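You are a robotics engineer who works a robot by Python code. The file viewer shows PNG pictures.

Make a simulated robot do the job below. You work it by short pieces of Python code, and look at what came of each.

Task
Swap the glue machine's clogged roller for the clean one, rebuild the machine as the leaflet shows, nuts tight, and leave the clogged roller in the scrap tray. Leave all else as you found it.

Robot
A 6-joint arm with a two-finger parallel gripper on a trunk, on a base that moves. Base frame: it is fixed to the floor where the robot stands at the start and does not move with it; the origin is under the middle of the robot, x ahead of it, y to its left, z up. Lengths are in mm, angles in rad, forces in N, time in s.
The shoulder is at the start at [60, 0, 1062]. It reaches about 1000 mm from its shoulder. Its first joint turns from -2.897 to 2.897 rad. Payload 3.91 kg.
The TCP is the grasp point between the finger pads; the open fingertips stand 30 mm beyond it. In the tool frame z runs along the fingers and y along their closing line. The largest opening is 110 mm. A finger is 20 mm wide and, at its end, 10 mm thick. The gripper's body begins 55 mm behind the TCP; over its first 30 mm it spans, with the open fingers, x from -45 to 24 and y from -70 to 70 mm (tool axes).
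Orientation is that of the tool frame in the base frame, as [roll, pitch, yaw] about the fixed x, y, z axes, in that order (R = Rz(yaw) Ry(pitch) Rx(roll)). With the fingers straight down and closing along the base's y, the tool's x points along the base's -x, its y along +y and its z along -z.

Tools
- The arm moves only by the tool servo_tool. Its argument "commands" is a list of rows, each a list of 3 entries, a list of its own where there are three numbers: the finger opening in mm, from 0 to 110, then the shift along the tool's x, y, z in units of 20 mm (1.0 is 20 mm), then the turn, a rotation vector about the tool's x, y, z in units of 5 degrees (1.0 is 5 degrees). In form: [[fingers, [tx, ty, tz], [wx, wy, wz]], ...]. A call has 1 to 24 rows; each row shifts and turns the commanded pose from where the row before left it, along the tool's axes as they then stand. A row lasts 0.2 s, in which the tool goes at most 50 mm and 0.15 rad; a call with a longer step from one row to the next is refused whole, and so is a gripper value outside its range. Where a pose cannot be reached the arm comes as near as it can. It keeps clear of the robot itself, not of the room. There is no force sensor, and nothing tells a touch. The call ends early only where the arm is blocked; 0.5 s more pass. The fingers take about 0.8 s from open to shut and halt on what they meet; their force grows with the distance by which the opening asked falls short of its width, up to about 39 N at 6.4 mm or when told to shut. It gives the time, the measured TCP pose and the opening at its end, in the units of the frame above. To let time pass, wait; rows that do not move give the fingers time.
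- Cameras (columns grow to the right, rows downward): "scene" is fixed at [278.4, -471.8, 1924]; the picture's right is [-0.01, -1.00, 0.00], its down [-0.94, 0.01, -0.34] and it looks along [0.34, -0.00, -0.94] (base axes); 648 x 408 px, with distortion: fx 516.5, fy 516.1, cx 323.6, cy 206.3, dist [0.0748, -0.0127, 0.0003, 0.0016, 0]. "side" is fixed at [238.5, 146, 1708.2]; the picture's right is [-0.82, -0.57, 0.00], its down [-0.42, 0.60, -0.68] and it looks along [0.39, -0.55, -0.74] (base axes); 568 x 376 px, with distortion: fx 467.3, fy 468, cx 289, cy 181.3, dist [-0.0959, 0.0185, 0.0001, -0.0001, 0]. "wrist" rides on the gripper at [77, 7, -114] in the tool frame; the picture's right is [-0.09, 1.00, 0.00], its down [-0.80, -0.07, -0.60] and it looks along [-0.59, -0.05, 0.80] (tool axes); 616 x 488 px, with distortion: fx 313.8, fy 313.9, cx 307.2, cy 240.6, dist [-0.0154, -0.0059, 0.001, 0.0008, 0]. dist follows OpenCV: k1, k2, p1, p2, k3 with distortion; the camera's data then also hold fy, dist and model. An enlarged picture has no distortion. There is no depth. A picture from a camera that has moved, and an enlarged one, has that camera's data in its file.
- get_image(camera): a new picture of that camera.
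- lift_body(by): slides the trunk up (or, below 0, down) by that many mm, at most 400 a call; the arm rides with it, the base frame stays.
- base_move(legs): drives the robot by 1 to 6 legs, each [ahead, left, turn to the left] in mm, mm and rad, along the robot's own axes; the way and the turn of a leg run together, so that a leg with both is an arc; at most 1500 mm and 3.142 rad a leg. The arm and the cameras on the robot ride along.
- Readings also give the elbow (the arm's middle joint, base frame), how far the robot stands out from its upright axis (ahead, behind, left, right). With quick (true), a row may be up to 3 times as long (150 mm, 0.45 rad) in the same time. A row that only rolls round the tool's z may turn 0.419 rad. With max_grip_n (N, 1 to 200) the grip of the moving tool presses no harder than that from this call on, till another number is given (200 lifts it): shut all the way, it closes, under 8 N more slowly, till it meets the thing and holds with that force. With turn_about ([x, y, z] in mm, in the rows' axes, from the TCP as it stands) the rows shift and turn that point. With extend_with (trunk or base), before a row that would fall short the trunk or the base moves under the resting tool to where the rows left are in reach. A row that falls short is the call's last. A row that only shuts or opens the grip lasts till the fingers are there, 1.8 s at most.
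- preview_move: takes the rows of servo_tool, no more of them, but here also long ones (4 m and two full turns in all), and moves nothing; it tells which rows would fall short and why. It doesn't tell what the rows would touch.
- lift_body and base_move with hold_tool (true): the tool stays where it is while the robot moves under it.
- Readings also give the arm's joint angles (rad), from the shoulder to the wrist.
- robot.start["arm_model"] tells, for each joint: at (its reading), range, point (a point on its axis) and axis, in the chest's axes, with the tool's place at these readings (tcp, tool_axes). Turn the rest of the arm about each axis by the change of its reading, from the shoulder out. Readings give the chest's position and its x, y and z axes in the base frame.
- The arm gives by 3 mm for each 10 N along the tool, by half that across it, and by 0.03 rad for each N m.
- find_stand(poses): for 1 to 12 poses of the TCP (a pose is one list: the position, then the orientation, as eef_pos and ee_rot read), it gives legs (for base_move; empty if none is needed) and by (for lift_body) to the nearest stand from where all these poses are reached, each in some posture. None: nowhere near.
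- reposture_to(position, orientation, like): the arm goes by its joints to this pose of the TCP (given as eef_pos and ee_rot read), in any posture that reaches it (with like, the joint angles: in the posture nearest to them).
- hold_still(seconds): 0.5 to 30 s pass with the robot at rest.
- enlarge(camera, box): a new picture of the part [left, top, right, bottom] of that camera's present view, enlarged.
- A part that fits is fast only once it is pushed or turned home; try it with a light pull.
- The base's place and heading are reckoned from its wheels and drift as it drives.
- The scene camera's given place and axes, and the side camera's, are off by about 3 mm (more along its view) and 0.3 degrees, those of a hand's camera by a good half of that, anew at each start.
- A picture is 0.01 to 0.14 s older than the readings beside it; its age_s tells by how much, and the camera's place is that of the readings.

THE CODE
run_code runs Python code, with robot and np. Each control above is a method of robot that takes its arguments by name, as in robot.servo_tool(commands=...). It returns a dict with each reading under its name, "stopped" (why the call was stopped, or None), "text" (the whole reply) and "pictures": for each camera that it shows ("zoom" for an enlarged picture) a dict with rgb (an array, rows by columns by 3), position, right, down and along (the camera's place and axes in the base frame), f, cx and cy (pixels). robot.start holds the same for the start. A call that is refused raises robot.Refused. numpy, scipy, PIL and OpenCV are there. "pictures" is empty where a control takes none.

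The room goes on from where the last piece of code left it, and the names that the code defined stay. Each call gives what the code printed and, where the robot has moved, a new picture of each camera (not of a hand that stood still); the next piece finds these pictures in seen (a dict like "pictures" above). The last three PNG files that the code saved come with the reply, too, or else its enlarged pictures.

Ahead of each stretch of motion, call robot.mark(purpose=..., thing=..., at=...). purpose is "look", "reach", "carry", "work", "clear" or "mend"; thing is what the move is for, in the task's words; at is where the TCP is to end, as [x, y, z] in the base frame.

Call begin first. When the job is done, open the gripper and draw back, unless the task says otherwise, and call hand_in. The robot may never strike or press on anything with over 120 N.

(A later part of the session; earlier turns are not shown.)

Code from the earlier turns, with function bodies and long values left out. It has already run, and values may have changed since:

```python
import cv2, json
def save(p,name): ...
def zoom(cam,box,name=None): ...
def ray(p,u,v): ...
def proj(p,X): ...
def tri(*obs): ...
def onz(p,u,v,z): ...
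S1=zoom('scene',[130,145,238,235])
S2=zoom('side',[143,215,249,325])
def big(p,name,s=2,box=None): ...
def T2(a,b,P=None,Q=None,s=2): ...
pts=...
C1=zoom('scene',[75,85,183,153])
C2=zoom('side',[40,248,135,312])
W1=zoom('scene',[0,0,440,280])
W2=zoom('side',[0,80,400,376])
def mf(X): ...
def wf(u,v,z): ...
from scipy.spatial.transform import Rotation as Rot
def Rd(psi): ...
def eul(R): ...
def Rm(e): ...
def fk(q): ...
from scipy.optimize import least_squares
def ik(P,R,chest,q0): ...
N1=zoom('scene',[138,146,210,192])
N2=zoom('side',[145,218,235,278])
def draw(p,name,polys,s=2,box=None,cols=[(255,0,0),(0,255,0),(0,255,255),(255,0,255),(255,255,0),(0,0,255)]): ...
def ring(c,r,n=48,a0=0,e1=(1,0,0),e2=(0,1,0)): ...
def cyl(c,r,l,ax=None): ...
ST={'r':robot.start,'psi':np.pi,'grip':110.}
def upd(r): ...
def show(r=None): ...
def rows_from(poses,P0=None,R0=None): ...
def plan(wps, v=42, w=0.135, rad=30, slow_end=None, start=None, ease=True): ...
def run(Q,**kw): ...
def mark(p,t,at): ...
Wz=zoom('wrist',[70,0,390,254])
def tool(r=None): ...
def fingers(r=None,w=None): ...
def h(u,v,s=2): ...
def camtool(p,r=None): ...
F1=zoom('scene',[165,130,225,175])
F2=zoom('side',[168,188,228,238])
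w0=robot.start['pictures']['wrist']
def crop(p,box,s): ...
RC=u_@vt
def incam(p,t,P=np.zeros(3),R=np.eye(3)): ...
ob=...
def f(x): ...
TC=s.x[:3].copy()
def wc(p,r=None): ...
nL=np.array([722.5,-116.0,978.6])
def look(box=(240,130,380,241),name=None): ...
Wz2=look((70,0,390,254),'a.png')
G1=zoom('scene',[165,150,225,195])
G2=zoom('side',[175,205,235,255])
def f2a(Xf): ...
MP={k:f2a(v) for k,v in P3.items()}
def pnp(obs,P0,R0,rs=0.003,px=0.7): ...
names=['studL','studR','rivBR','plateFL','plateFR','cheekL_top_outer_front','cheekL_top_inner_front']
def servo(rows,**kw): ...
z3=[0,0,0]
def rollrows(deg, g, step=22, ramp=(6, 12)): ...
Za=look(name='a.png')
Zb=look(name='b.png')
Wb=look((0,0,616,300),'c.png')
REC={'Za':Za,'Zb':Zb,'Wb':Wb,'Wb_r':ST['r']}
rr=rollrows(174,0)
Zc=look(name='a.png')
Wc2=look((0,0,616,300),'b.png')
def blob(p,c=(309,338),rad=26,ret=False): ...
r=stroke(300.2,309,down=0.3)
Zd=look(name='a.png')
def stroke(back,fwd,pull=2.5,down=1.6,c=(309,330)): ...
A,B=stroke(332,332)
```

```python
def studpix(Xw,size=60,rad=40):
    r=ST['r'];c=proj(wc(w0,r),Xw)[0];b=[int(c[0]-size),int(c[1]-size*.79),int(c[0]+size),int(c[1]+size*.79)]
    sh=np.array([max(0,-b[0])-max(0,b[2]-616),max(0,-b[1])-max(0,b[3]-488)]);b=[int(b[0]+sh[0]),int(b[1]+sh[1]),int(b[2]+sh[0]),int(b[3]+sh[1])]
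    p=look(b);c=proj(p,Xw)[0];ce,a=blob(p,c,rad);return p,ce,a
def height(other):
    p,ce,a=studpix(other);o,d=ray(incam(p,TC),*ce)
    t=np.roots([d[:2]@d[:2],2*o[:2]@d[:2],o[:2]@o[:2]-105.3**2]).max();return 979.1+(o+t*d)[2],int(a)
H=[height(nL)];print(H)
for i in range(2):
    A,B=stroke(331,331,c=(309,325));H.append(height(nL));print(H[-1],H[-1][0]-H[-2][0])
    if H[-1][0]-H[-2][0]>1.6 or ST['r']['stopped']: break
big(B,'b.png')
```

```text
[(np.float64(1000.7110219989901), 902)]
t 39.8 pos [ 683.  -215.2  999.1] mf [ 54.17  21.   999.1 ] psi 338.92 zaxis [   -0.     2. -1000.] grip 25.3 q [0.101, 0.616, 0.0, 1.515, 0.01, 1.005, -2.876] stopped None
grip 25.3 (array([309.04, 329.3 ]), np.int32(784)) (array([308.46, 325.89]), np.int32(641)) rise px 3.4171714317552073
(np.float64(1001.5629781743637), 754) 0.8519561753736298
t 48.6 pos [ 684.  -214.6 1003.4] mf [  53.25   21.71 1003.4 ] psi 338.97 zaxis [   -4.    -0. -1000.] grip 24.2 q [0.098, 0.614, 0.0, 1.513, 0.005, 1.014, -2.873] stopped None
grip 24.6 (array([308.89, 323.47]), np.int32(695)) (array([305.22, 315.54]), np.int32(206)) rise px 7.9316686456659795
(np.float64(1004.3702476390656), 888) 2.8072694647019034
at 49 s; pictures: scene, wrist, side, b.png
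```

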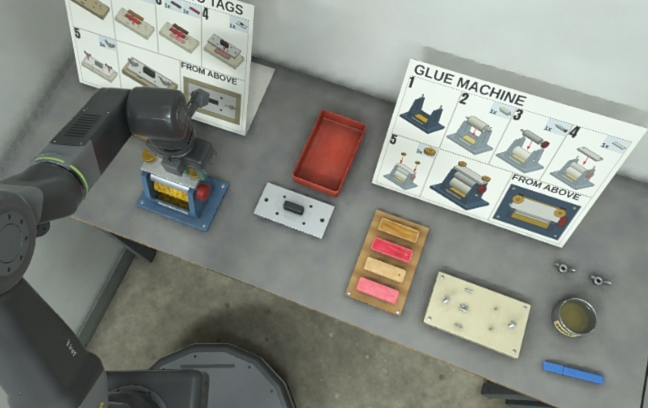

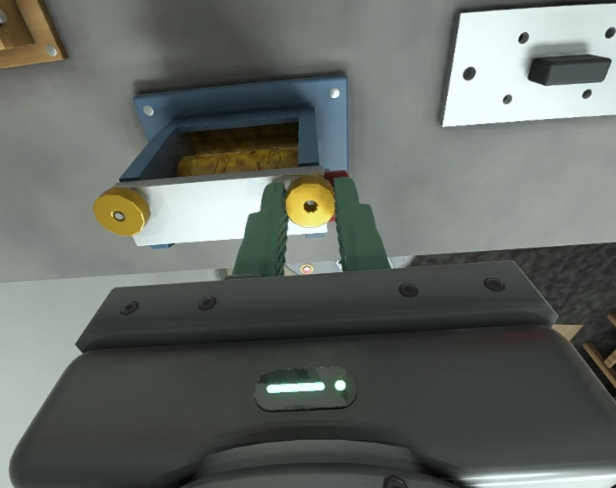

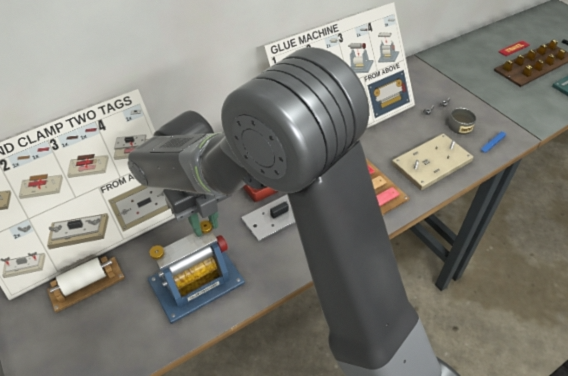

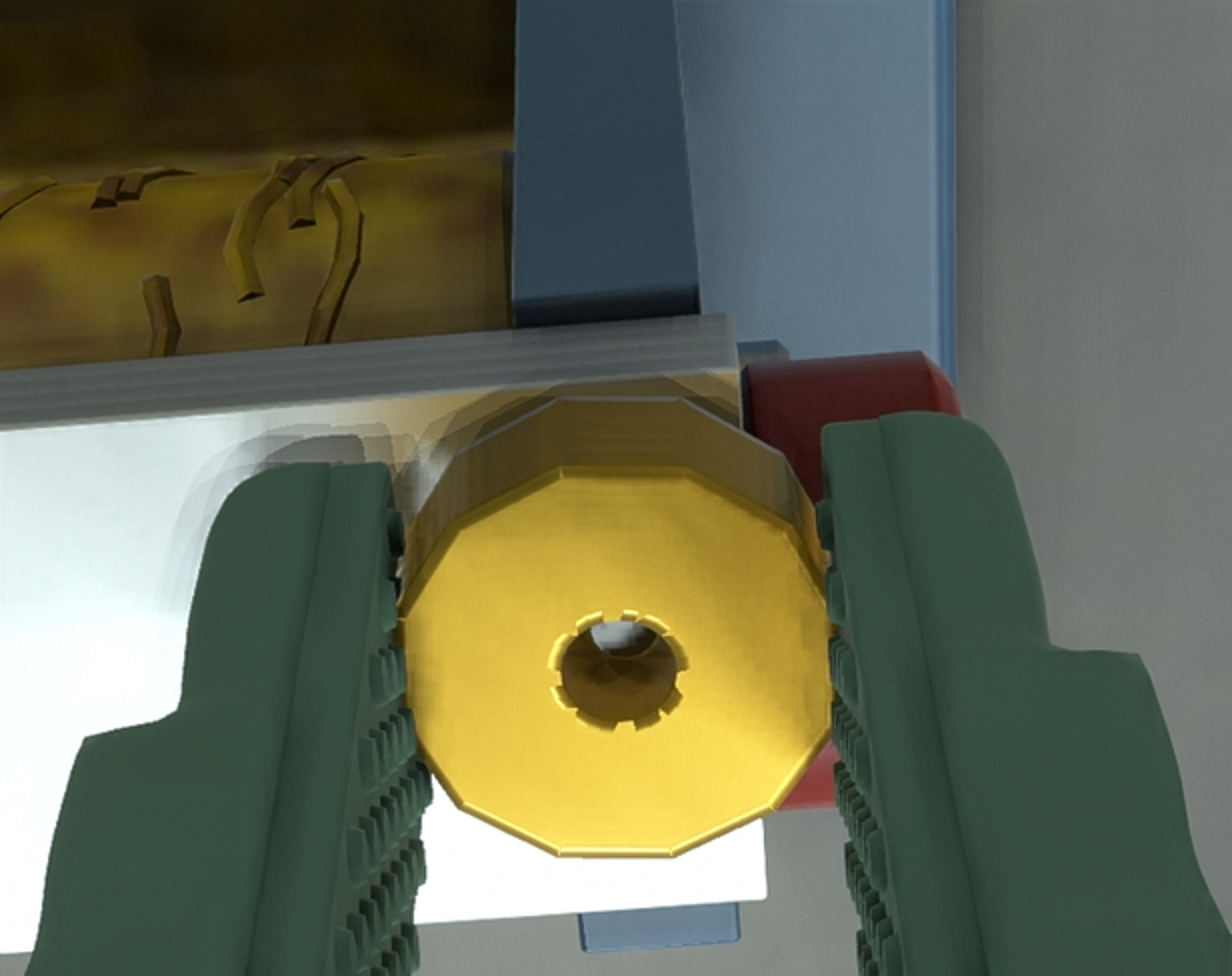

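```python
REC['free_R']=B
views={'Wz':(Wz,np.array([695.9,-217.5,1023.9]),Rm([3.137,0.005,0.522])),'Wz2':(Wz2,np.array([682.7,-214.4,996.]),Rd(np.radians(30.31))),'Wb':(Wb,*tool(REC['Wb_r'])),'Wc':(REC['Wc'],*tool(REC['Wc_r']))}
OB=[] # (kind, view, picture, point, pixel)
def addw(v,d):
    for k,q in d.items(): OB.append(('w',v,views[v][0],k,h(*q)))
def addf(c,p,d):
    for k,q in d.items(): OB.append(('f',c,p,k,h(*q)))
addw('Wz',dict(zip(names,[(258,210),(877,765),(1033,511),(141,327),(794,858),(155,378),(231,441)])))
addw('Wz2',dict(zip(names,[(204,114),(936,794),(1088,508),(70,268),(833,897),(94,334),(184,409)])))
addw('Wb',{'rivFR':(512,110),'plateFR':(566,314),'plateFL':(1068,186),'studL':(1043,338),'studR':(622,431),'cheekL_top_outer_front':(1043,135),'cheekL_top_inner_front':(989,149),'cheekR_top_outer_front':(561,263),'cheekR_top_inner_front':(607,251),'otherplateFL':(376,333),'otherplateBL':(444,473),'holeL':(387,414),'holeR':(154,469),'caxR':(1086,419)})
addw('Wc',{'rivBR':(659,208),'rivBL':(317,296),'studL':(272,502),'studR':(622,429),'plateFL':(318,551),'plateFR':(667,485),'crivR':(126,209),'otherplateFL':(889,239),'holeL':(929,120)})
for k,(a,b) in pts.items():
    if k.startswith('base') or k.startswith('stud'): continue
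    addf(0,S1,{k:a});addf(1,S2,{k:b})
addf(0,S1,{'rivBR':(996,371)});addf(1,S2,{'rivBL':(281,436),'holeL':(972,70)})
addf(0,N1,{'studL':(201,156),'studR':(1029,460)});addf(1,N2,{'studL':(151,416),'studR':(769,114)})
addf(0,C1,{'caxR':(881,461),'caxL':(270,244),'crivL':(251,405),'crivR':(888,635)});addf(1,C2,{'caxR':(857,160),'caxL':(130,507),'crivL':(200,691),'crivR':(958,314)})
addf(0,W1,{'holeL':(775,584),'holeR':(939,645),'otherplateFL':(738,623),'otherplateBL':(779,533)});addf(1,W2,{'holeL':(671,363),'holeR':(788,304),'otherplateFL':(680,397),'otherplateBL':(639,344)})
TIP=[('Wz',0,F1,h(925,577),49.9),('Wz',1,F2,h(741,315),49.9),('Wz2',0,G1,h(906,424),44.),('Wz2',1,G2,h(705,261),44.)]
MP['holeL']=f2a(T2((775,584),(671,363),W1,W2)[0]);MP['holeR']=f2a(T2((939,645),(788,304),W1,W2)[0]);MP['rivBL']=f2a([769.58,-108.06,843.24])
RC0=RC.copy();TC0=TC.copy()
def fixcam(p,x):
    q=dict(p);R=Rot.from_rotvec(x[3:]).as_matrix();q['position']=p['position']+x[:3]
    for k in ('right','down','along'): q[k]=R@p[k]
    return q
def BA():
    global RC,TC,FX,TIPX
    keys=sorted({o[3] for o in OB});vs=list(views)
    def un(x): return x[:12].reshape(2,6),x[12:15],x[15:18],x[18:20],x[20:20+6*len(vs)].reshape(-1,6),x[20+6*len(vs):].reshape(-1,3)
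    def f(x):
        global RC
        fc,dt,dr,tp,wp,X=un(x);RC=Rot.from_rotvec(dr).as_matrix()@RC0;t=TC0+dt
        pose={v:(views[v][1]+wp[i,:3],Rot.from_rotvec(wp[i,3:]).as_matrix()@views[v][2]) for i,v in enumerate(vs)}
        Xs={k:MP[k]+X[i] for i,k in enumerate(keys)};res=[]
        for kind,v,p,k,q in OB:
            c=incam(p,t,*pose[v]) if kind=='w' else fixcam(p,fc[v])
            res.append((proj(c,Xs[k])[0]-q)/(0.4 if k[:4] in('stud','rivB','rivF','hole','criv') else 0.8))
        for v,c,p,q,w in TIP: res.append((proj(fixcam(p,fc[c]),pose[v][0]+pose[v][1]@[-tp[0]-9.5,w/2+1.16+tp[1],30])[0]-q)/1.5)
        for p,w,sy,sx,q,k in ob: res.append((proj(incam(p,t),[sx*(9.5+tp[0]),sy*(w/2+1.16+tp[1]),30])[0]-q)*k/.3)
        for v in ('Wb','Wc'): res.append((pose[v][1].T@(Xs['studR']-pose[v][0]))[:2]/[1,.3])
        m=(fc[0]+fc[1])/2
        res+=[(fc[0,:3]-fc[1,:3])/5,m[:3]/[10,10,3],fc[0,3:]/.005,fc[1,3:]/.005,dt/5,dr/.003,tp/.5,(wp[:,:3]/1.2).ravel(),(wp[:,3:]/.003).ravel()]
        for a,b in [('studL','studR'),('rivFL','rivFR'),('rivFL','rivBL'),('rivFR','rivBR'),('crivL','crivR'),('holeL','holeR'),('caxL','caxR')]: res.append([(Xs[a][2]-Xs[b][2])/.3])
        return np.concatenate(res)
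    n=20+6*len(vs)+3*len(keys);s=least_squares(f,np.zeros(n),x_scale='jac',loss='soft_l1',f_scale=2);r=f(s.x)
    fc,dt,dr,tp,wp,X=un(s.x);TC=TC0+dt;FX=fc.copy();print('rms',np.sqrt(np.mean(r**2)),'TC',TC,np.degrees(dr),tp);print(fc[:,:3],np.degrees(fc[:,3:]))
    for i,v in enumerate(vs): print(v,views[v][1]+wp[i,:3],wp[i,:3],wp[i,3:]*1000)
    return {k:MP[k]+X[i] for i,k in enumerate(keys)}
M=BA()
nL,nR=M['studL'],M['studR'];d=nR-nL;U=np.r_[d[:2]/np.linalg.norm(d[:2]),0];V=np.cross([0,0,1],U);O=np.r_[np.mean([M[k] for k in('rivFL','rivFR','rivBL','rivBR')],0)[:2],0];PSI_U=np.arctan2(-U[1],-U[0]);print(np.degrees(PSI_U),O,nL,nR)
for k in M: print(k,mf(M[k]))
```

```text
rms 0.4992043669313607 TC [  80.7     5.58 -119.46] [-0.18 -0.02  0.08] [-0.05 -0.08]
[[-3.45  0.85  3.64]
 [-1.07 -2.42  1.47]] [[ 0.24  0.23  0.07]
 [-0.07  0.18 -0.  ]]
Wz [ 695.41 -217.5  1022.14] [-0.49  0.   -1.76] [-0.47  1.33  1.42]
Wz2 [ 682.82 -213.76  996.45] [0.12 0.64 0.45] [-0.89 -1.71  1.37]
Wb [ 684.97 -214.41  996.75] [0.77 0.49 0.55] [-0.84 -0.77 -4.45]
Wc [ 684.15 -214.02  997.16] [-0.35 -1.22  0.06] [-0.19 -0.97  0.88]
68.58654215548871 [ 682.85 -157.55    0.  ] [ 722.52 -117.47  978.53] [ 684.59 -214.18  978.47]
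caxL [-265.41  119.9   884.76]
caxR [-135.07  119.94  884.69]
cheekL_top_inner_front [-45.95 -17.51 956.11]
cheekL_top_outer_front [-57.66 -17.2  956.18]
cheekR_bot_outer_front [ 57.68 -38.65 859.21]
cheekR_top_inner_front [ 46.44 -16.87 955.16]
cheekR_top_outer_front [ 58.3  -17.12 955.39]
crivL [-269.14   96.92  858.2 ]
crivR [-131.13   97.14  858.16]
holeL [176.25  54.62 858.19]
holeR [307.81  54.09 858.19]
otherplateBL [163.05  92.77 858.36]
otherplateFL [162.62  15.8  858.6 ]
plateFL [-59.68  -7.4  965.  ]
plateFR [ 60.17  -7.16 965.32]
rivBL [-74.09  48.99 860.68]
rivBR [ 74.08  49.22 860.75]
rivFL [-74.06 -49.16 860.71]
rivFR [ 74.06 -49.04 860.7 ]
studL [-51.8   22.29 978.53]
studR [ 52.08  22.29 978.47]
at 49 s; pictures: none, as the robot has not moved
```

```python
def fz(cam,box): return fixcam(zoom(cam,box),FX[0 if cam=='scene' else 1])
E1=fz('side',[160,295,200,325]);E2=fz('side',[236,215,276,245])
def vline(u,v,zs): return np.array([wf(u,v,z) for z in zs])
draw(E1,'a.png',[np.array([wf(-84,-20,z),wf(-84,-59,z),wf(-40,-59,z)]) for z in (860,852)])
draw(E2,'b.png',[np.array([wf(162.6,50,z),wf(162.6,15.8,z),wf(210,15.5,z)]) for z in (858.3,852)])
```

```text
at 49 s; pictures: a.png, b.png
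```

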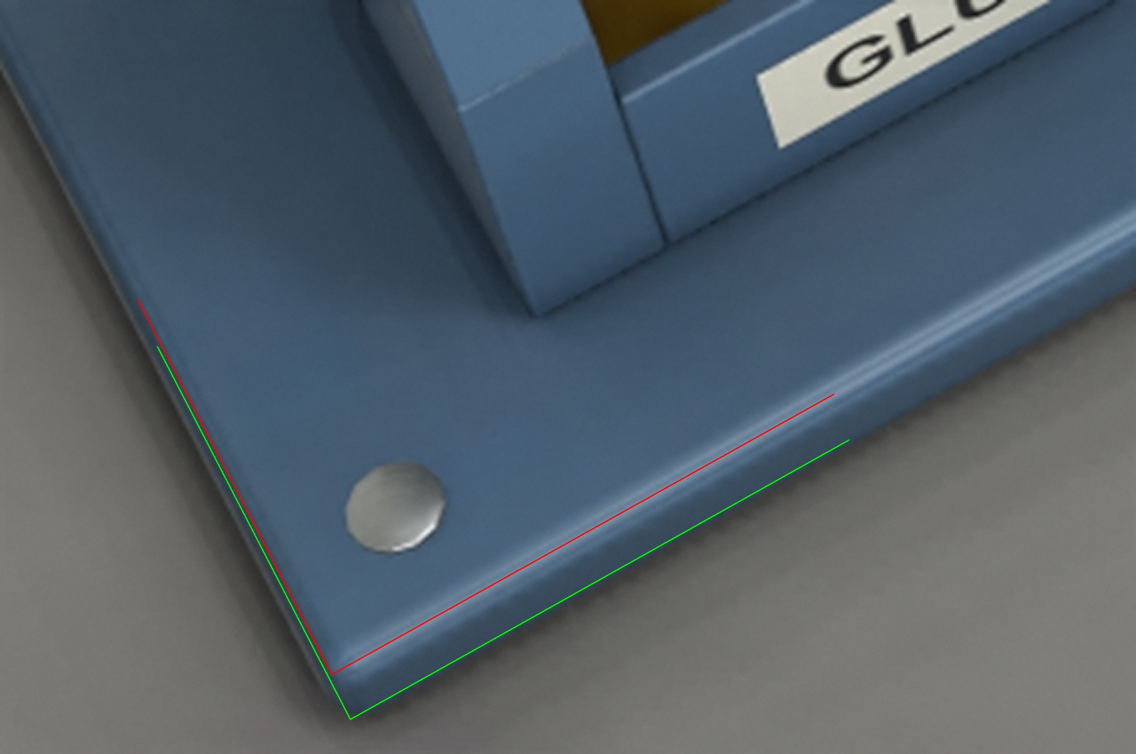

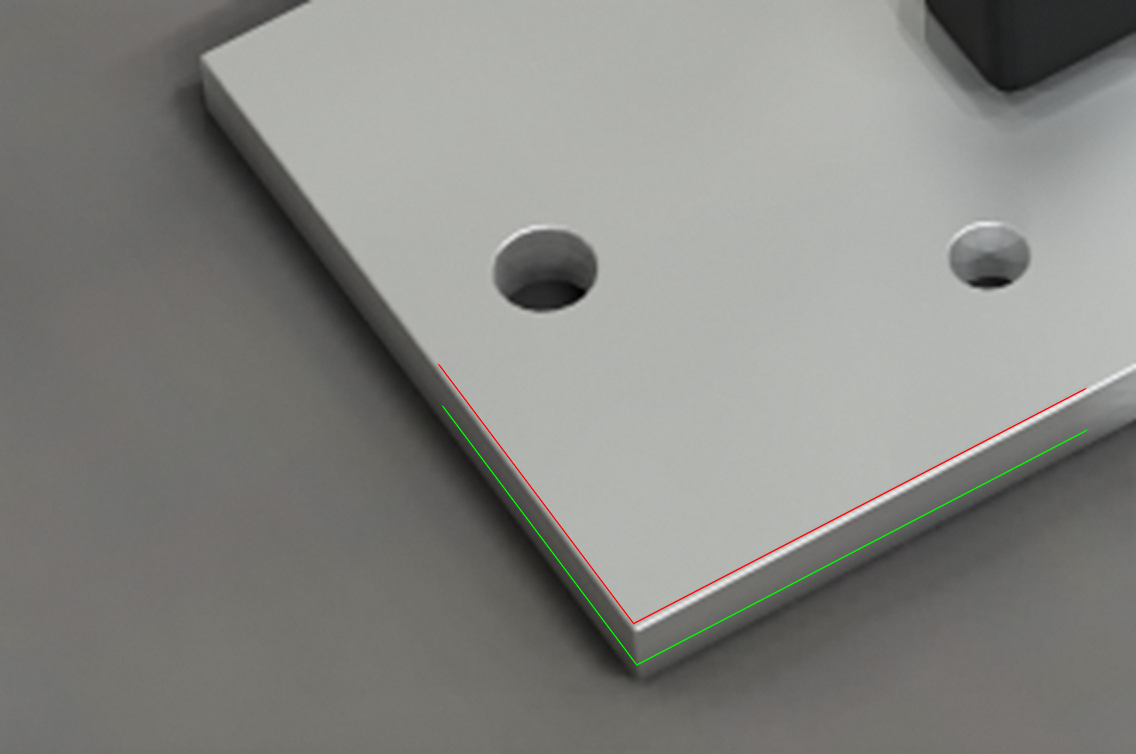

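```python
ZT=850.
BEL={'P':np.r_[nR[:2],1002.9],'psi':np.radians(339.1),'R':Rd(np.radians(339.1))}
def tool(r=None):
    if r is None: return BEL['P'].copy(),BEL['R'].copy()
    return np.array(r['eef_pos'],float),Rm(r['ee_rot'])
def send(rows,**kw):
    # rows in servo units; keeps the commanded pose
    r=upd(robot.servo_tool(commands=rows,**kw));ST['grip']=rows[-1][0]
    for g,t,w in rows:
        BEL['P']=BEL['P']+BEL['R']@(np.array(t)*20);BEL['R']=BEL['R']@Rot.from_rotvec(np.radians(np.array(w)*5)).as_matrix()
        a=np.arctan2(BEL['R'][1,0],BEL['R'][0,0]);BEL['psi']=a+2*np.pi*np.round((BEL['psi']-a)/(2*np.pi))
    if r['stopped']: print('STOP',r['stopped'],r['text']);raise RuntimeError('stopped')
    return r
def servo(rows,**kw): return send([[float(g),[float(x)/20 for x in t],[float(x)/5 for x in w]] for g,t,w in rows],**kw)
def go(wps,tail=(),head=(),tilt=None,kw={},**k):
    Q=plan(wps,start=np.r_[BEL['P'],BEL['psi'],head[-1] if head else ST['grip']],**k)
    poses=[(q[:3],Rd(q[3]),q[4]) for q in Q]
    if tilt is not None:
        T0=Rot.from_matrix(Rd(BEL['psi']).T@BEL['R']).as_rotvec()
        poses=[(p,R@Rot.from_rotvec(T0+(np.array(tilt)-T0)*min(1,(i+1)/(0.7*len(poses)))).as_matrix(),g) for i,(p,R,g) in enumerate(poses)]
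    rows=[[float(g),[0.,0.,0.],[0.,0.,0.]] for g in head]+rows_from(poses,BEL['P'],BEL['R'])+[[float(g),[0.,0.,0.],[0.,0.,0.]] for g in tail]
    for ii in np.array_split(np.arange(len(rows)),int(np.ceil(len(rows)/24))): r=send([rows[i] for i in ii],**kw)
    print(len(rows),'rows');show();return r
def show(r=None):
    r=ST['r'];R=Rm(r['ee_rot'])
    print('t',r['time_s'],'belief mf',mf(BEL['P']),'psi %.2f'%np.degrees(BEL['psi']),'| read-belief',np.array(r['eef_pos'])-BEL['P'],np.round(1000*Rot.from_matrix(R@BEL['R'].T).as_rotvec()),'grip',r['grip_width'],'q',r['joint angles'])
def studpix(Xw,size=60,rad=40):
    c=proj(wc(w0),Xw)[0];b=[int(c[0]-size),int(c[1]-size*.79),int(c[0]+size),int(c[1]+size*.79)]
    sh=np.array([max(0,-b[0])-max(0,b[2]-616),max(0,-b[1])-max(0,b[3]-488)]);b=[int(b[0]+sh[0]),int(b[1]+sh[1]),int(b[2]+sh[0]),int(b[3]+sh[1])]
    p=look(b);c=proj(p,Xw)[0];ce,a=blob(p,c,rad);return p,ce,a
def height(other):
    p,ce,a=studpix(other);o,d=ray(incam(p,TC),*ce)
    t=np.roots([d[:2]@d[:2],2*o[:2]@d[:2],o[:2]@o[:2]-103.9**2]).max();return 978.5+(o+t*d)[2],int(a)
print(height(nL))
spotR=wf(170,-60,ZT+32.2)
mark('carry','right nut',spotR)
r=go([(np.r_[nR[:2],1022],None,0)],v=8)
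look(name='a.png');print(height(nL))
```

```text
(np.float64(1002.5333045060654), 895)
3 rows
t 49.6 belief mf [  52.08   22.29 1022.  ] psi 339.10 | read-belief [-0.69  0.08 -0.8 ] [-0.  3. -4.] grip 24.2 q [0.098, 0.585, 0.0, 1.494, 0.005, 1.059, -2.869]
(np.float64(1022.2545235700056), 777)
at 50 s; pictures: scene, wrist, side, a.png
```

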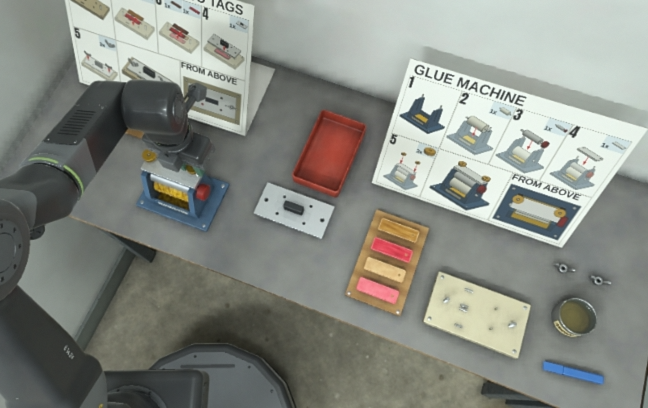

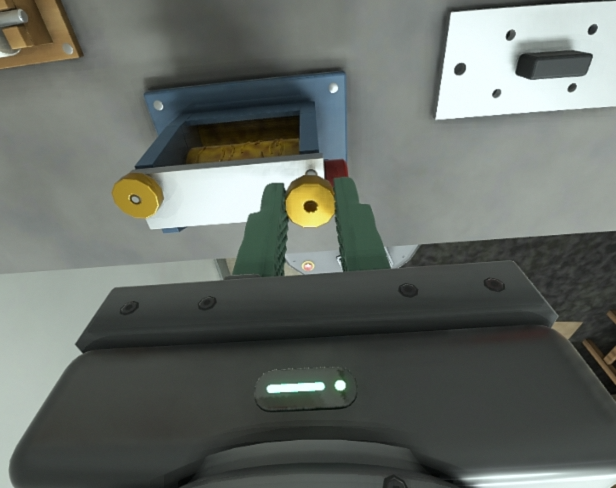

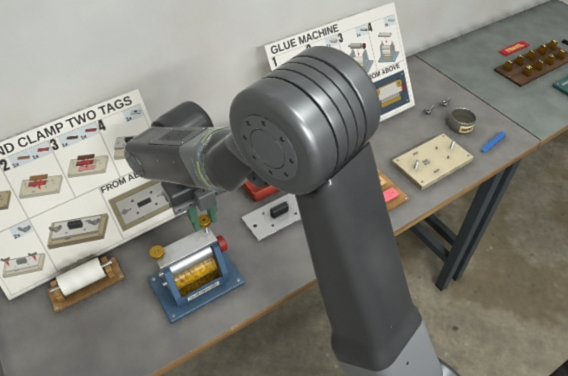

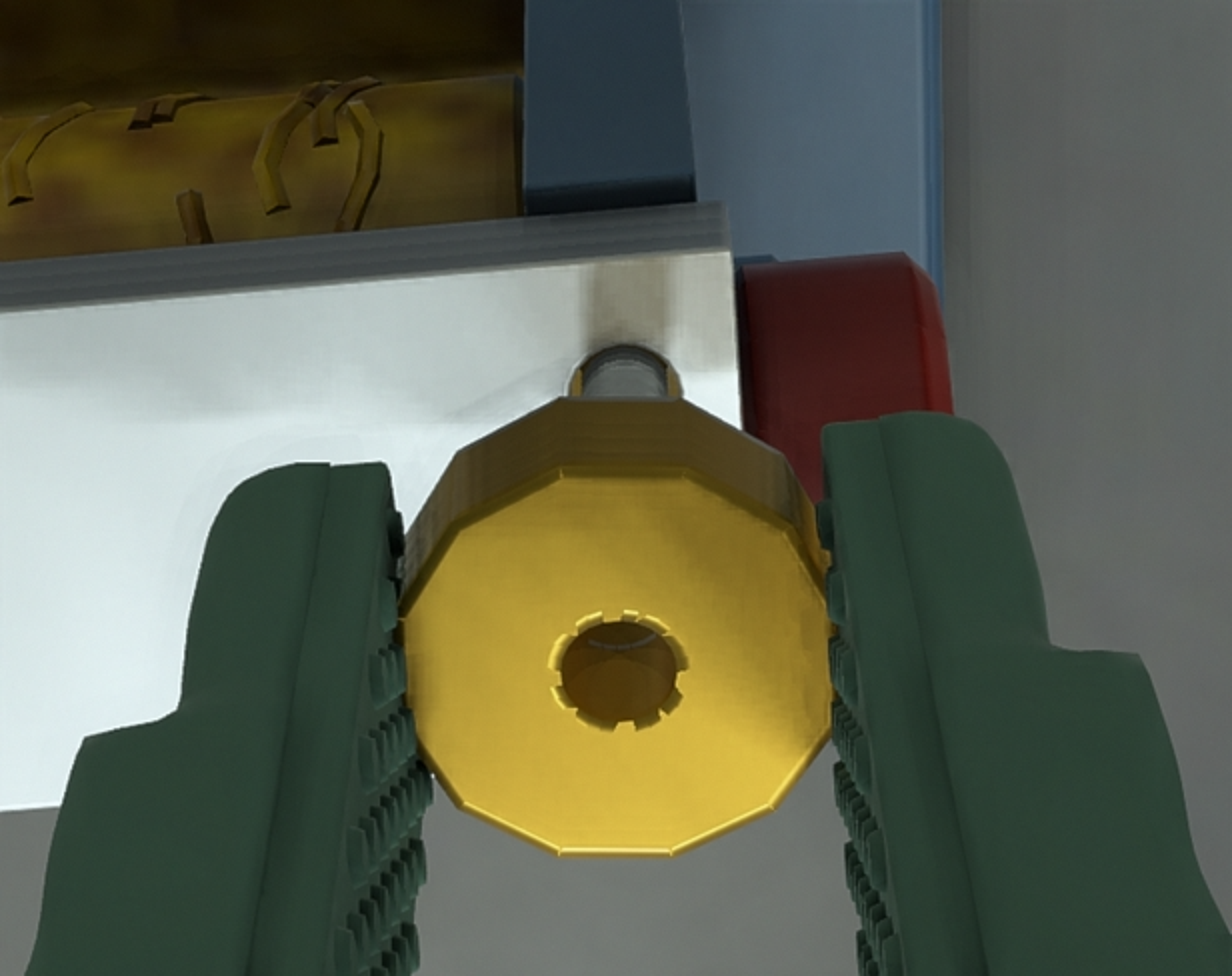

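```python
REC['aboveR']=(look((0,0,616,300)),look(),BEL['P'].copy(),BEL['R'].copy())
r=go([(wf(165,-55,1025),np.radians(280),0),(spotR+[0,0,25],np.radians(249.1),0),(spotR,None,0)],rad=60,slow_end=(6,4))
Z=look(name='a.png');E2=fz('scene',[235,215,305,270]);big(E2,'b.png')
```

```text
17 rows
t 53.4 belief mf [170.  -60.  882.2] psi 249.10 | read-belief [-1.12  0.01 -0.3 ] [ 4. -3. -8.] grip 24.2 q [0.332, 0.721, 0.0, 1.845, 0.019, 0.571, -1.543]
at 53 s; pictures: scene, wrist, side, a.png, b.png
```

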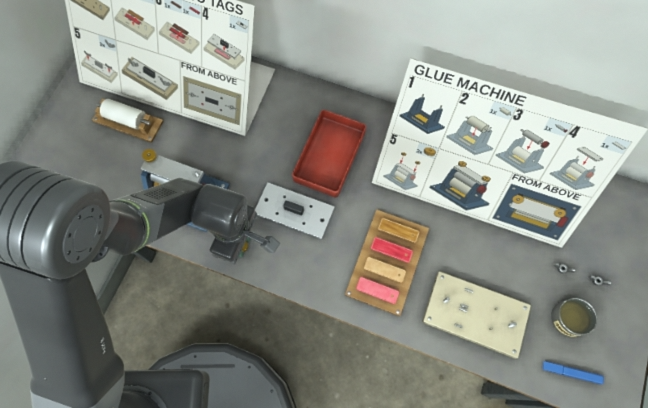

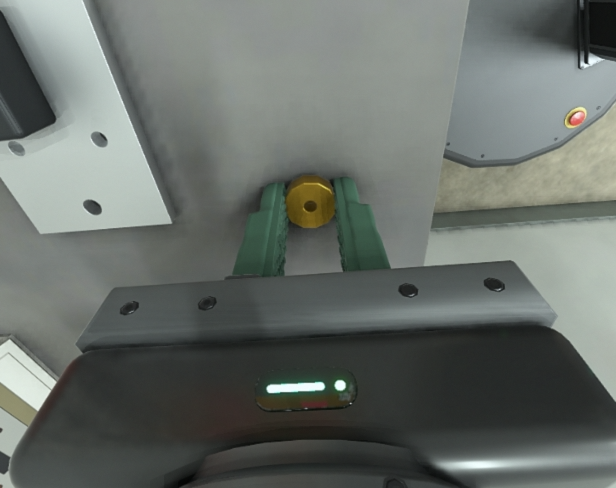

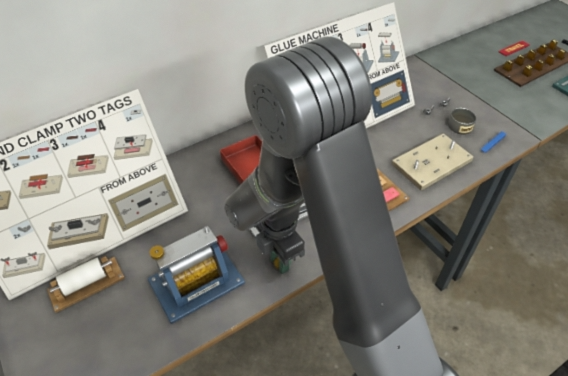

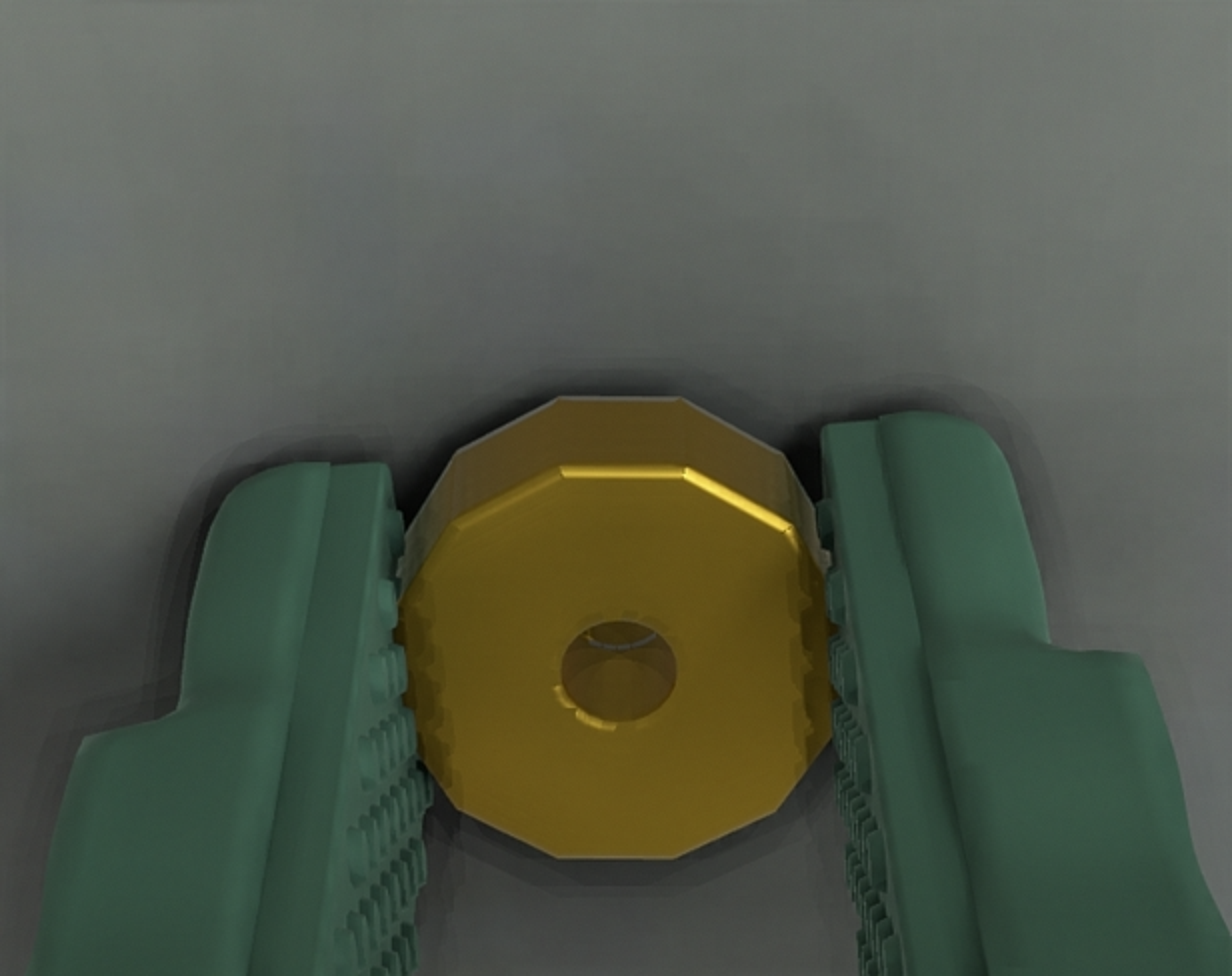

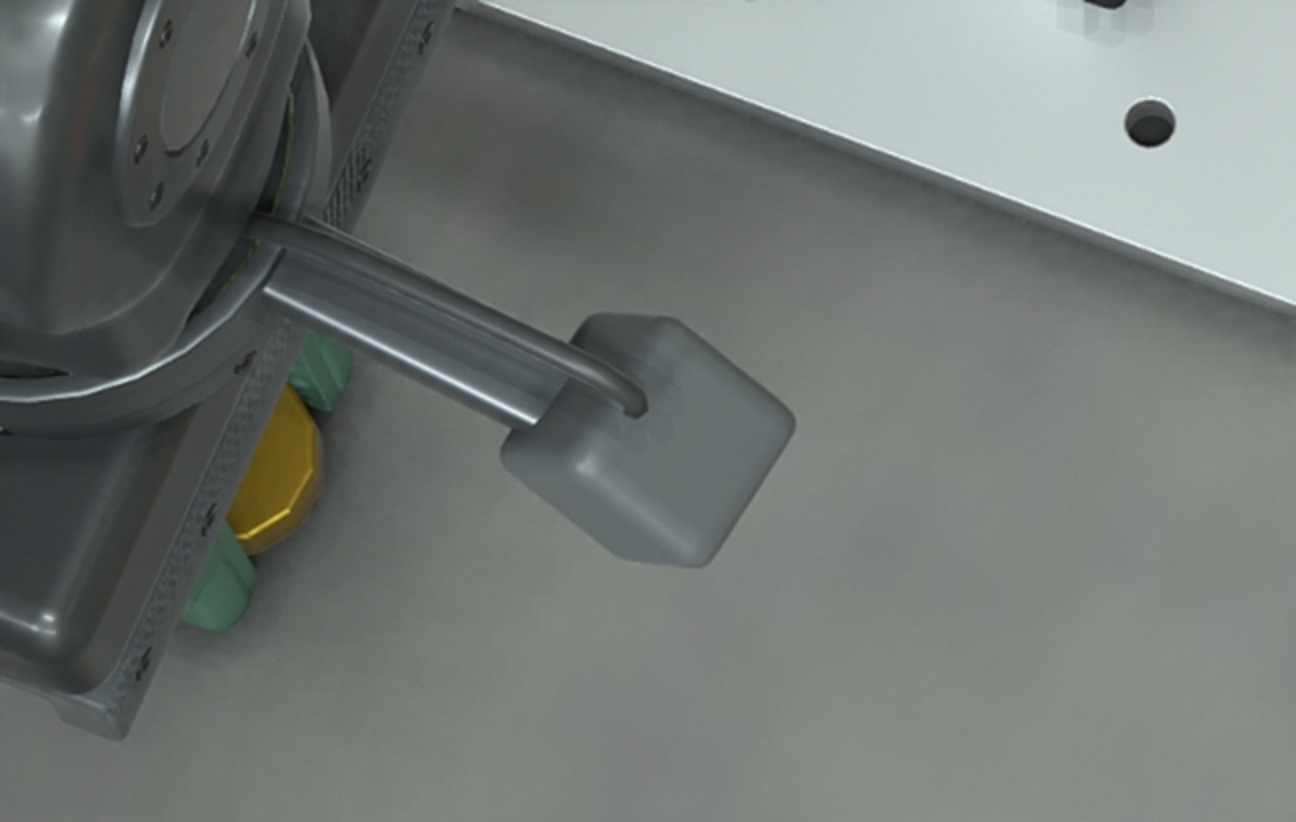

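```python
mark('clear','right nut',spotR+[0,0,60])
r=servo([(42,z3,z3)]);Z=look(name='b.png');REC['nutR_down']=(Z,BEL['P'].copy(),BEL['R'].copy())
mark('reach','left nut',np.r_[nL[:2],996.8])
r=go([(spotR+[0,0,30],np.radians(247),42),(wf(160,-55,1040),np.radians(190),42),(np.r_[nL[:2],1045],np.radians(38),42),(np.r_[nL[:2],1014],np.radians(30),42)],rad=55,w=0.147)
p,ce,a=studpix(nL);print(ce,proj(p,nL),a)
Wd=look((70,0,550,280),'a.png')
```

```text
29 rows
t 61.1 belief mf [ -51.8    22.29 1014.  ] psi 30.00 | read-belief [ 0.08 -0.73 -0.3 ] [ 1. -4. -2.] grip 42.2 q [-0.093, 0.641, 0.0, 1.421, 0.007, 1.072, 2.712]
[312.96 246.66] [[312.94 246.38]] 974
at 61 s; pictures: scene, wrist, side, b.png, a.png
```

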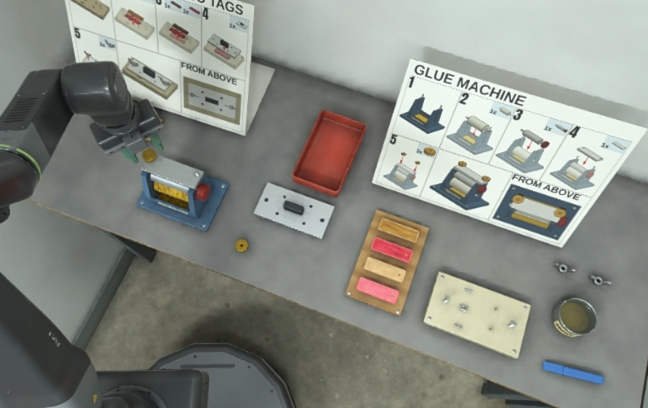

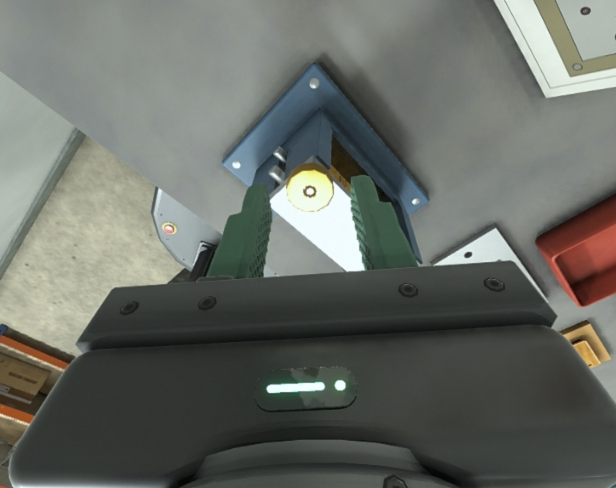

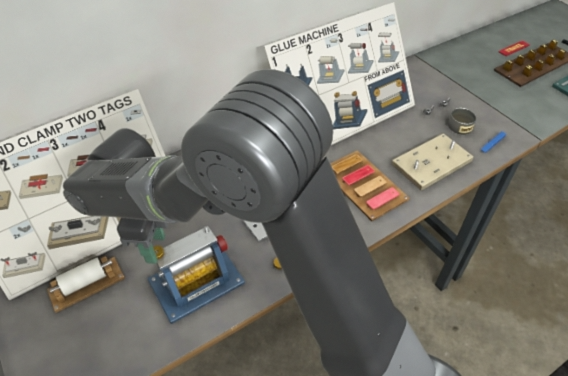

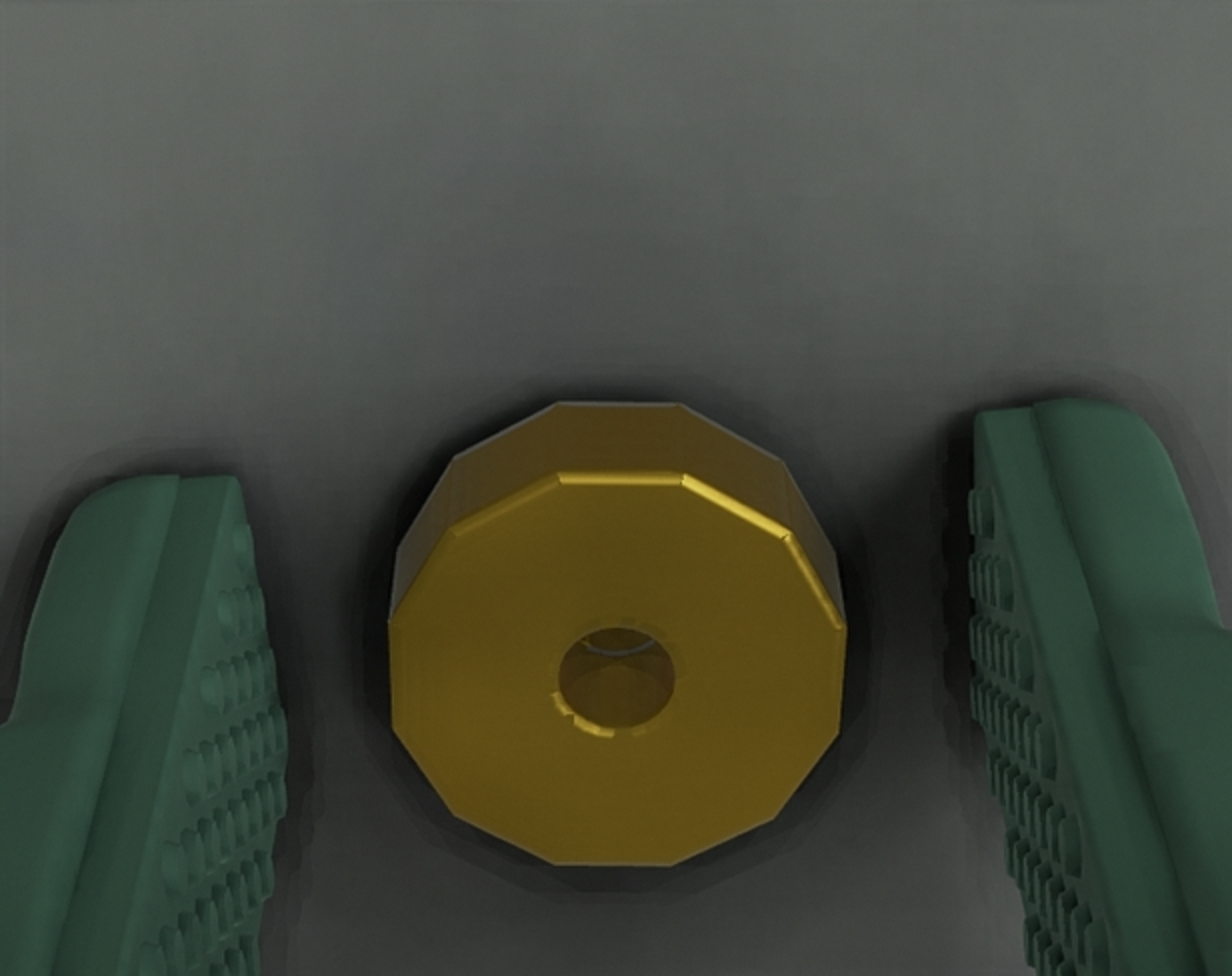

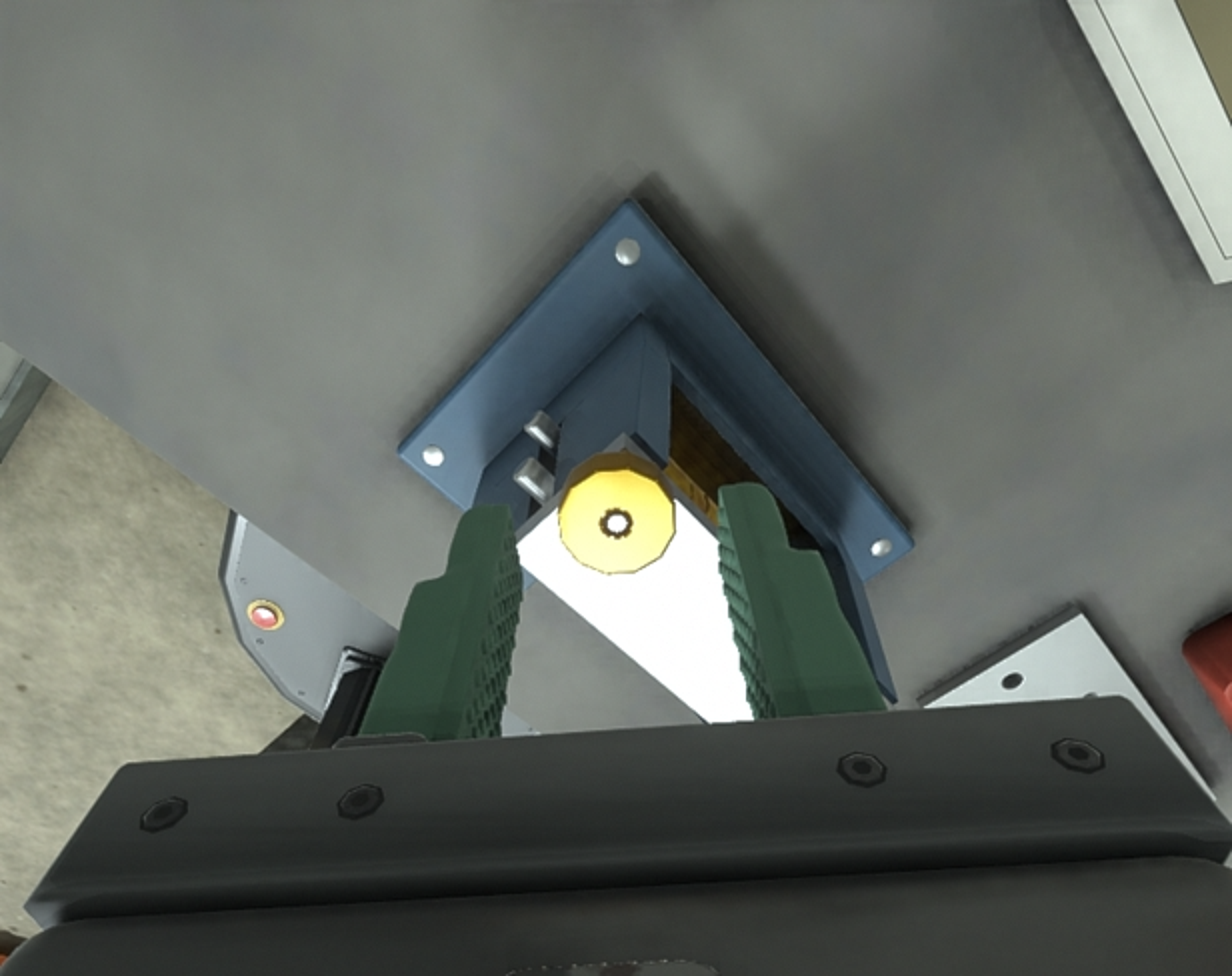

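```python
views['Wd']=(Wd,*tool());addw('Wd',{'rivBL':(627,251),'rivFL':(433,456),'rivBR':(881,548),'studL':(617,522),'holeL':(1012,680)})
r=go([(np.r_[nL[:2],997.0],None,35)],tail=(0,),v=10)
A=look();print(blob(A));REC['L0']=A
mark('work','left nut',np.r_[nL[:2],1003])
r=servo(rollrows(12,0,step=8,ramp=(0,))[:0]+[(0,z3,[0,0,-4]),(0,[0,0,-0.9],[0,0,-8])]+rollrows(309,0,step=23,ramp=(14,)));show()
B=look();print(blob(B));big(B,'a.png')
```

```text
3 rows
t 62.4 belief mf [-51.8   22.29 997.  ] psi 30.00 | read-belief [ 0.18 -0.23  1.2 ] [ 0. -2. -1.] grip 25.9 q [-0.093, 0.665, 0.0, 1.436, 0.005, 1.031, 2.712]
(array([309.16, 338.16]), np.int32(816))
t 66.3 belief mf [-51.8   22.29 997.9 ] psi 351.00 | read-belief [-0.92  0.27  0.2 ] [-1. -1.  5.] grip 25.9 q [-0.094, 0.665, 0.0, 1.435, 0.007, 1.037, -2.894]
(array([309.16, 334.51]), np.int32(790))
at 66 s; pictures: scene, wrist, side, a.png
```

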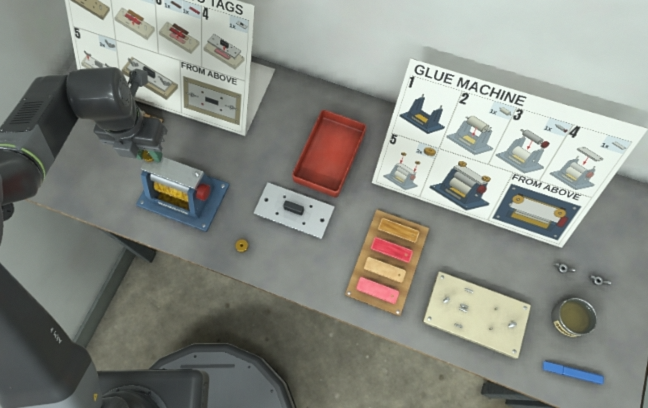

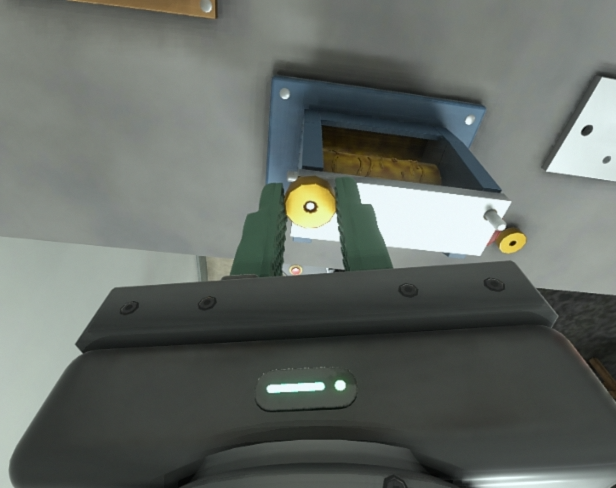

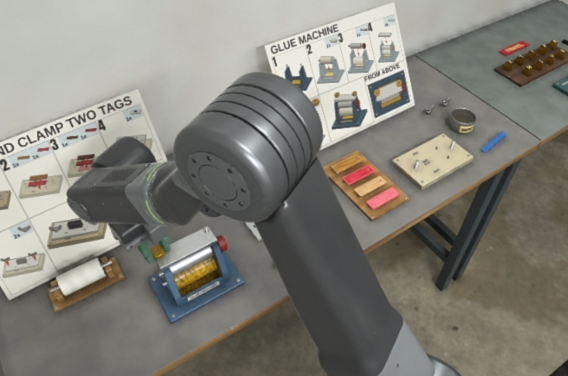

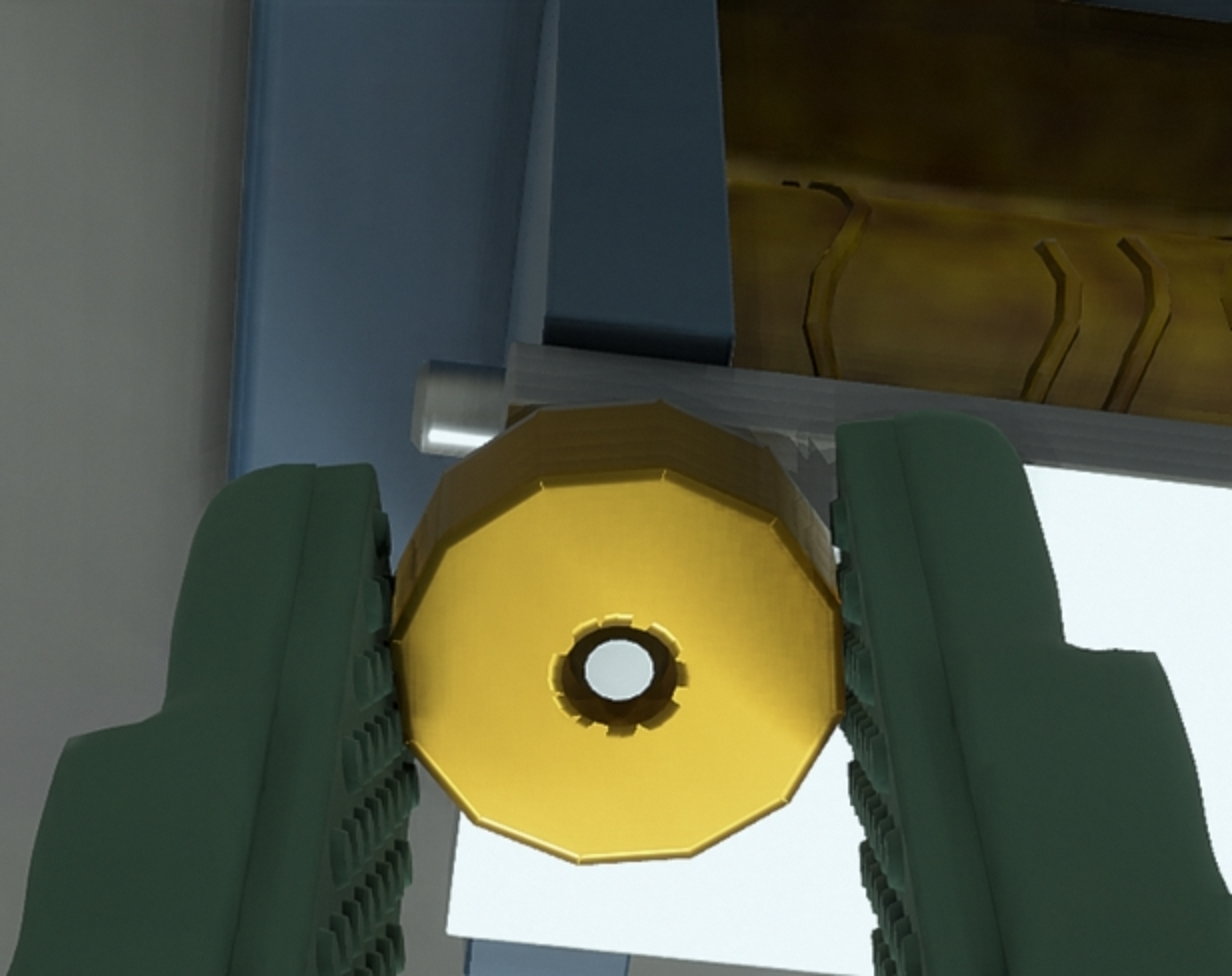

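```python
def nutang(p):
    # turn of the held nut against the pads (deg, anticlockwise from above) and its centre in the tool frame, from its outline
    im=np.asarray(p['rgb']).astype(float);yel=(im[...,0]-im[...,2])/(im.sum(2)+30)
    c=incam(p,TC);best=None
    def score(x):
        P=ring([x[0],x[1],x[2]],13.45,12,np.radians(15-x[3]));s=0
        for i in range(12):
            m=(P[i]+P[i+1])/2
            if m[0]-x[0]>-5: continue
            L=np.linspace(P[i],P[i+1],12)[1:-1];n=m-x[:3];n/=np.linalg.norm(n)
            for d,sg in((-.25,1),(.25,-1)):
                q=proj(c,L+d*n).astype(np.float32);s+=sg*cv2.remap(yel.astype(np.float32),q[None,:,0],q[None,:,1],cv2.INTER_LINEAR).sum()
        return -s
    from scipy.optimize import minimize
    rs=[minimize(lambda y:score(np.array([y[0],y[1],18.6,y[2]])),[x0,0,a0],method='Nelder-Mead',options={'initial_simplex':np.array([x0,0,a0])+np.vstack([np.zeros(3),np.diag([.3,.3,3])])}) for x0 in(-.6,0,.6) for a0 in(-10,0,10)]
    s=min(rs,key=lambda s:s.fun);return s.x
def unscrew(back,fwd,pull,down=0,c=(309,328)):
    r=servo([(35,z3,z3),(35,[0,0,down],[0,0,7])]+rollrows(-(back-7),35,step=23.5,ramp=(14,))+[(0,z3,z3)])
    A=look()
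    r=servo([(0,[0,0,-pull],[0,0,-7])]+rollrows(fwd-7,0,step=23,ramp=(14,)));show();B=look()
    a,b=blob(A,c),blob(B,c);print(a,b,'rise px',a[0][1]-b[0][1],nutang(B));return A,B
print(nutang(B),nutang(REC['free_R']))
for pull in (0.92,0.92,2.5):
    A,B=unscrew(330,330,pull)
big(B,'a.png');Wl=look((300,60,560,266),'b.png')
```

```text
[ 0.18 -0.02 -1.01] [ 0.45  0.04 -4.62]
t 74.6 belief mf [-51.8   22.29 998.82] psi 351.00 | read-belief [-0.12  0.07  1.08] [ 0. -1. -2.] grip 24.3 q [-0.094, 0.661, 0.0, 1.435, 0.005, 1.04, -2.889]
(array([309.01, 330.65]), np.int32(809)) (array([308.96, 326.56]), np.int32(776)) rise px 4.0859626878034305 [0.77 0.   2.06]
t 83.1 belief mf [-51.8   22.29 999.74] psi 351.00 | read-belief [ 0.38 -0.53  0.86] [-1. -1.  4.] grip 24.8 q [-0.093, 0.658, 0.0, 1.435, 0.007, 1.038, -2.896]
(array([309.29, 330.23]), np.int32(796)) (array([309.24, 324.64]), np.int32(747)) rise px 5.593857843434023 [0.48 0.02 0.45]
t 91.7 belief mf [ -51.8    22.29 1002.24] psi 351.00 | read-belief [-0.02 -0.73 -1.94] [1. 2. 2.] grip 25.8 q [-0.094, 0.66, 0.0, 1.433, 0.005, 1.044, -2.894]
(array([309.07, 328.24]), np.int32(791)) (array([308.28, 324.09]), np.int32(582)) rise px 4.151665428510569 [ 0.04 -0.02 -0.09]
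at 92 s; pictures: scene, wrist, side, a.png, b.png
```

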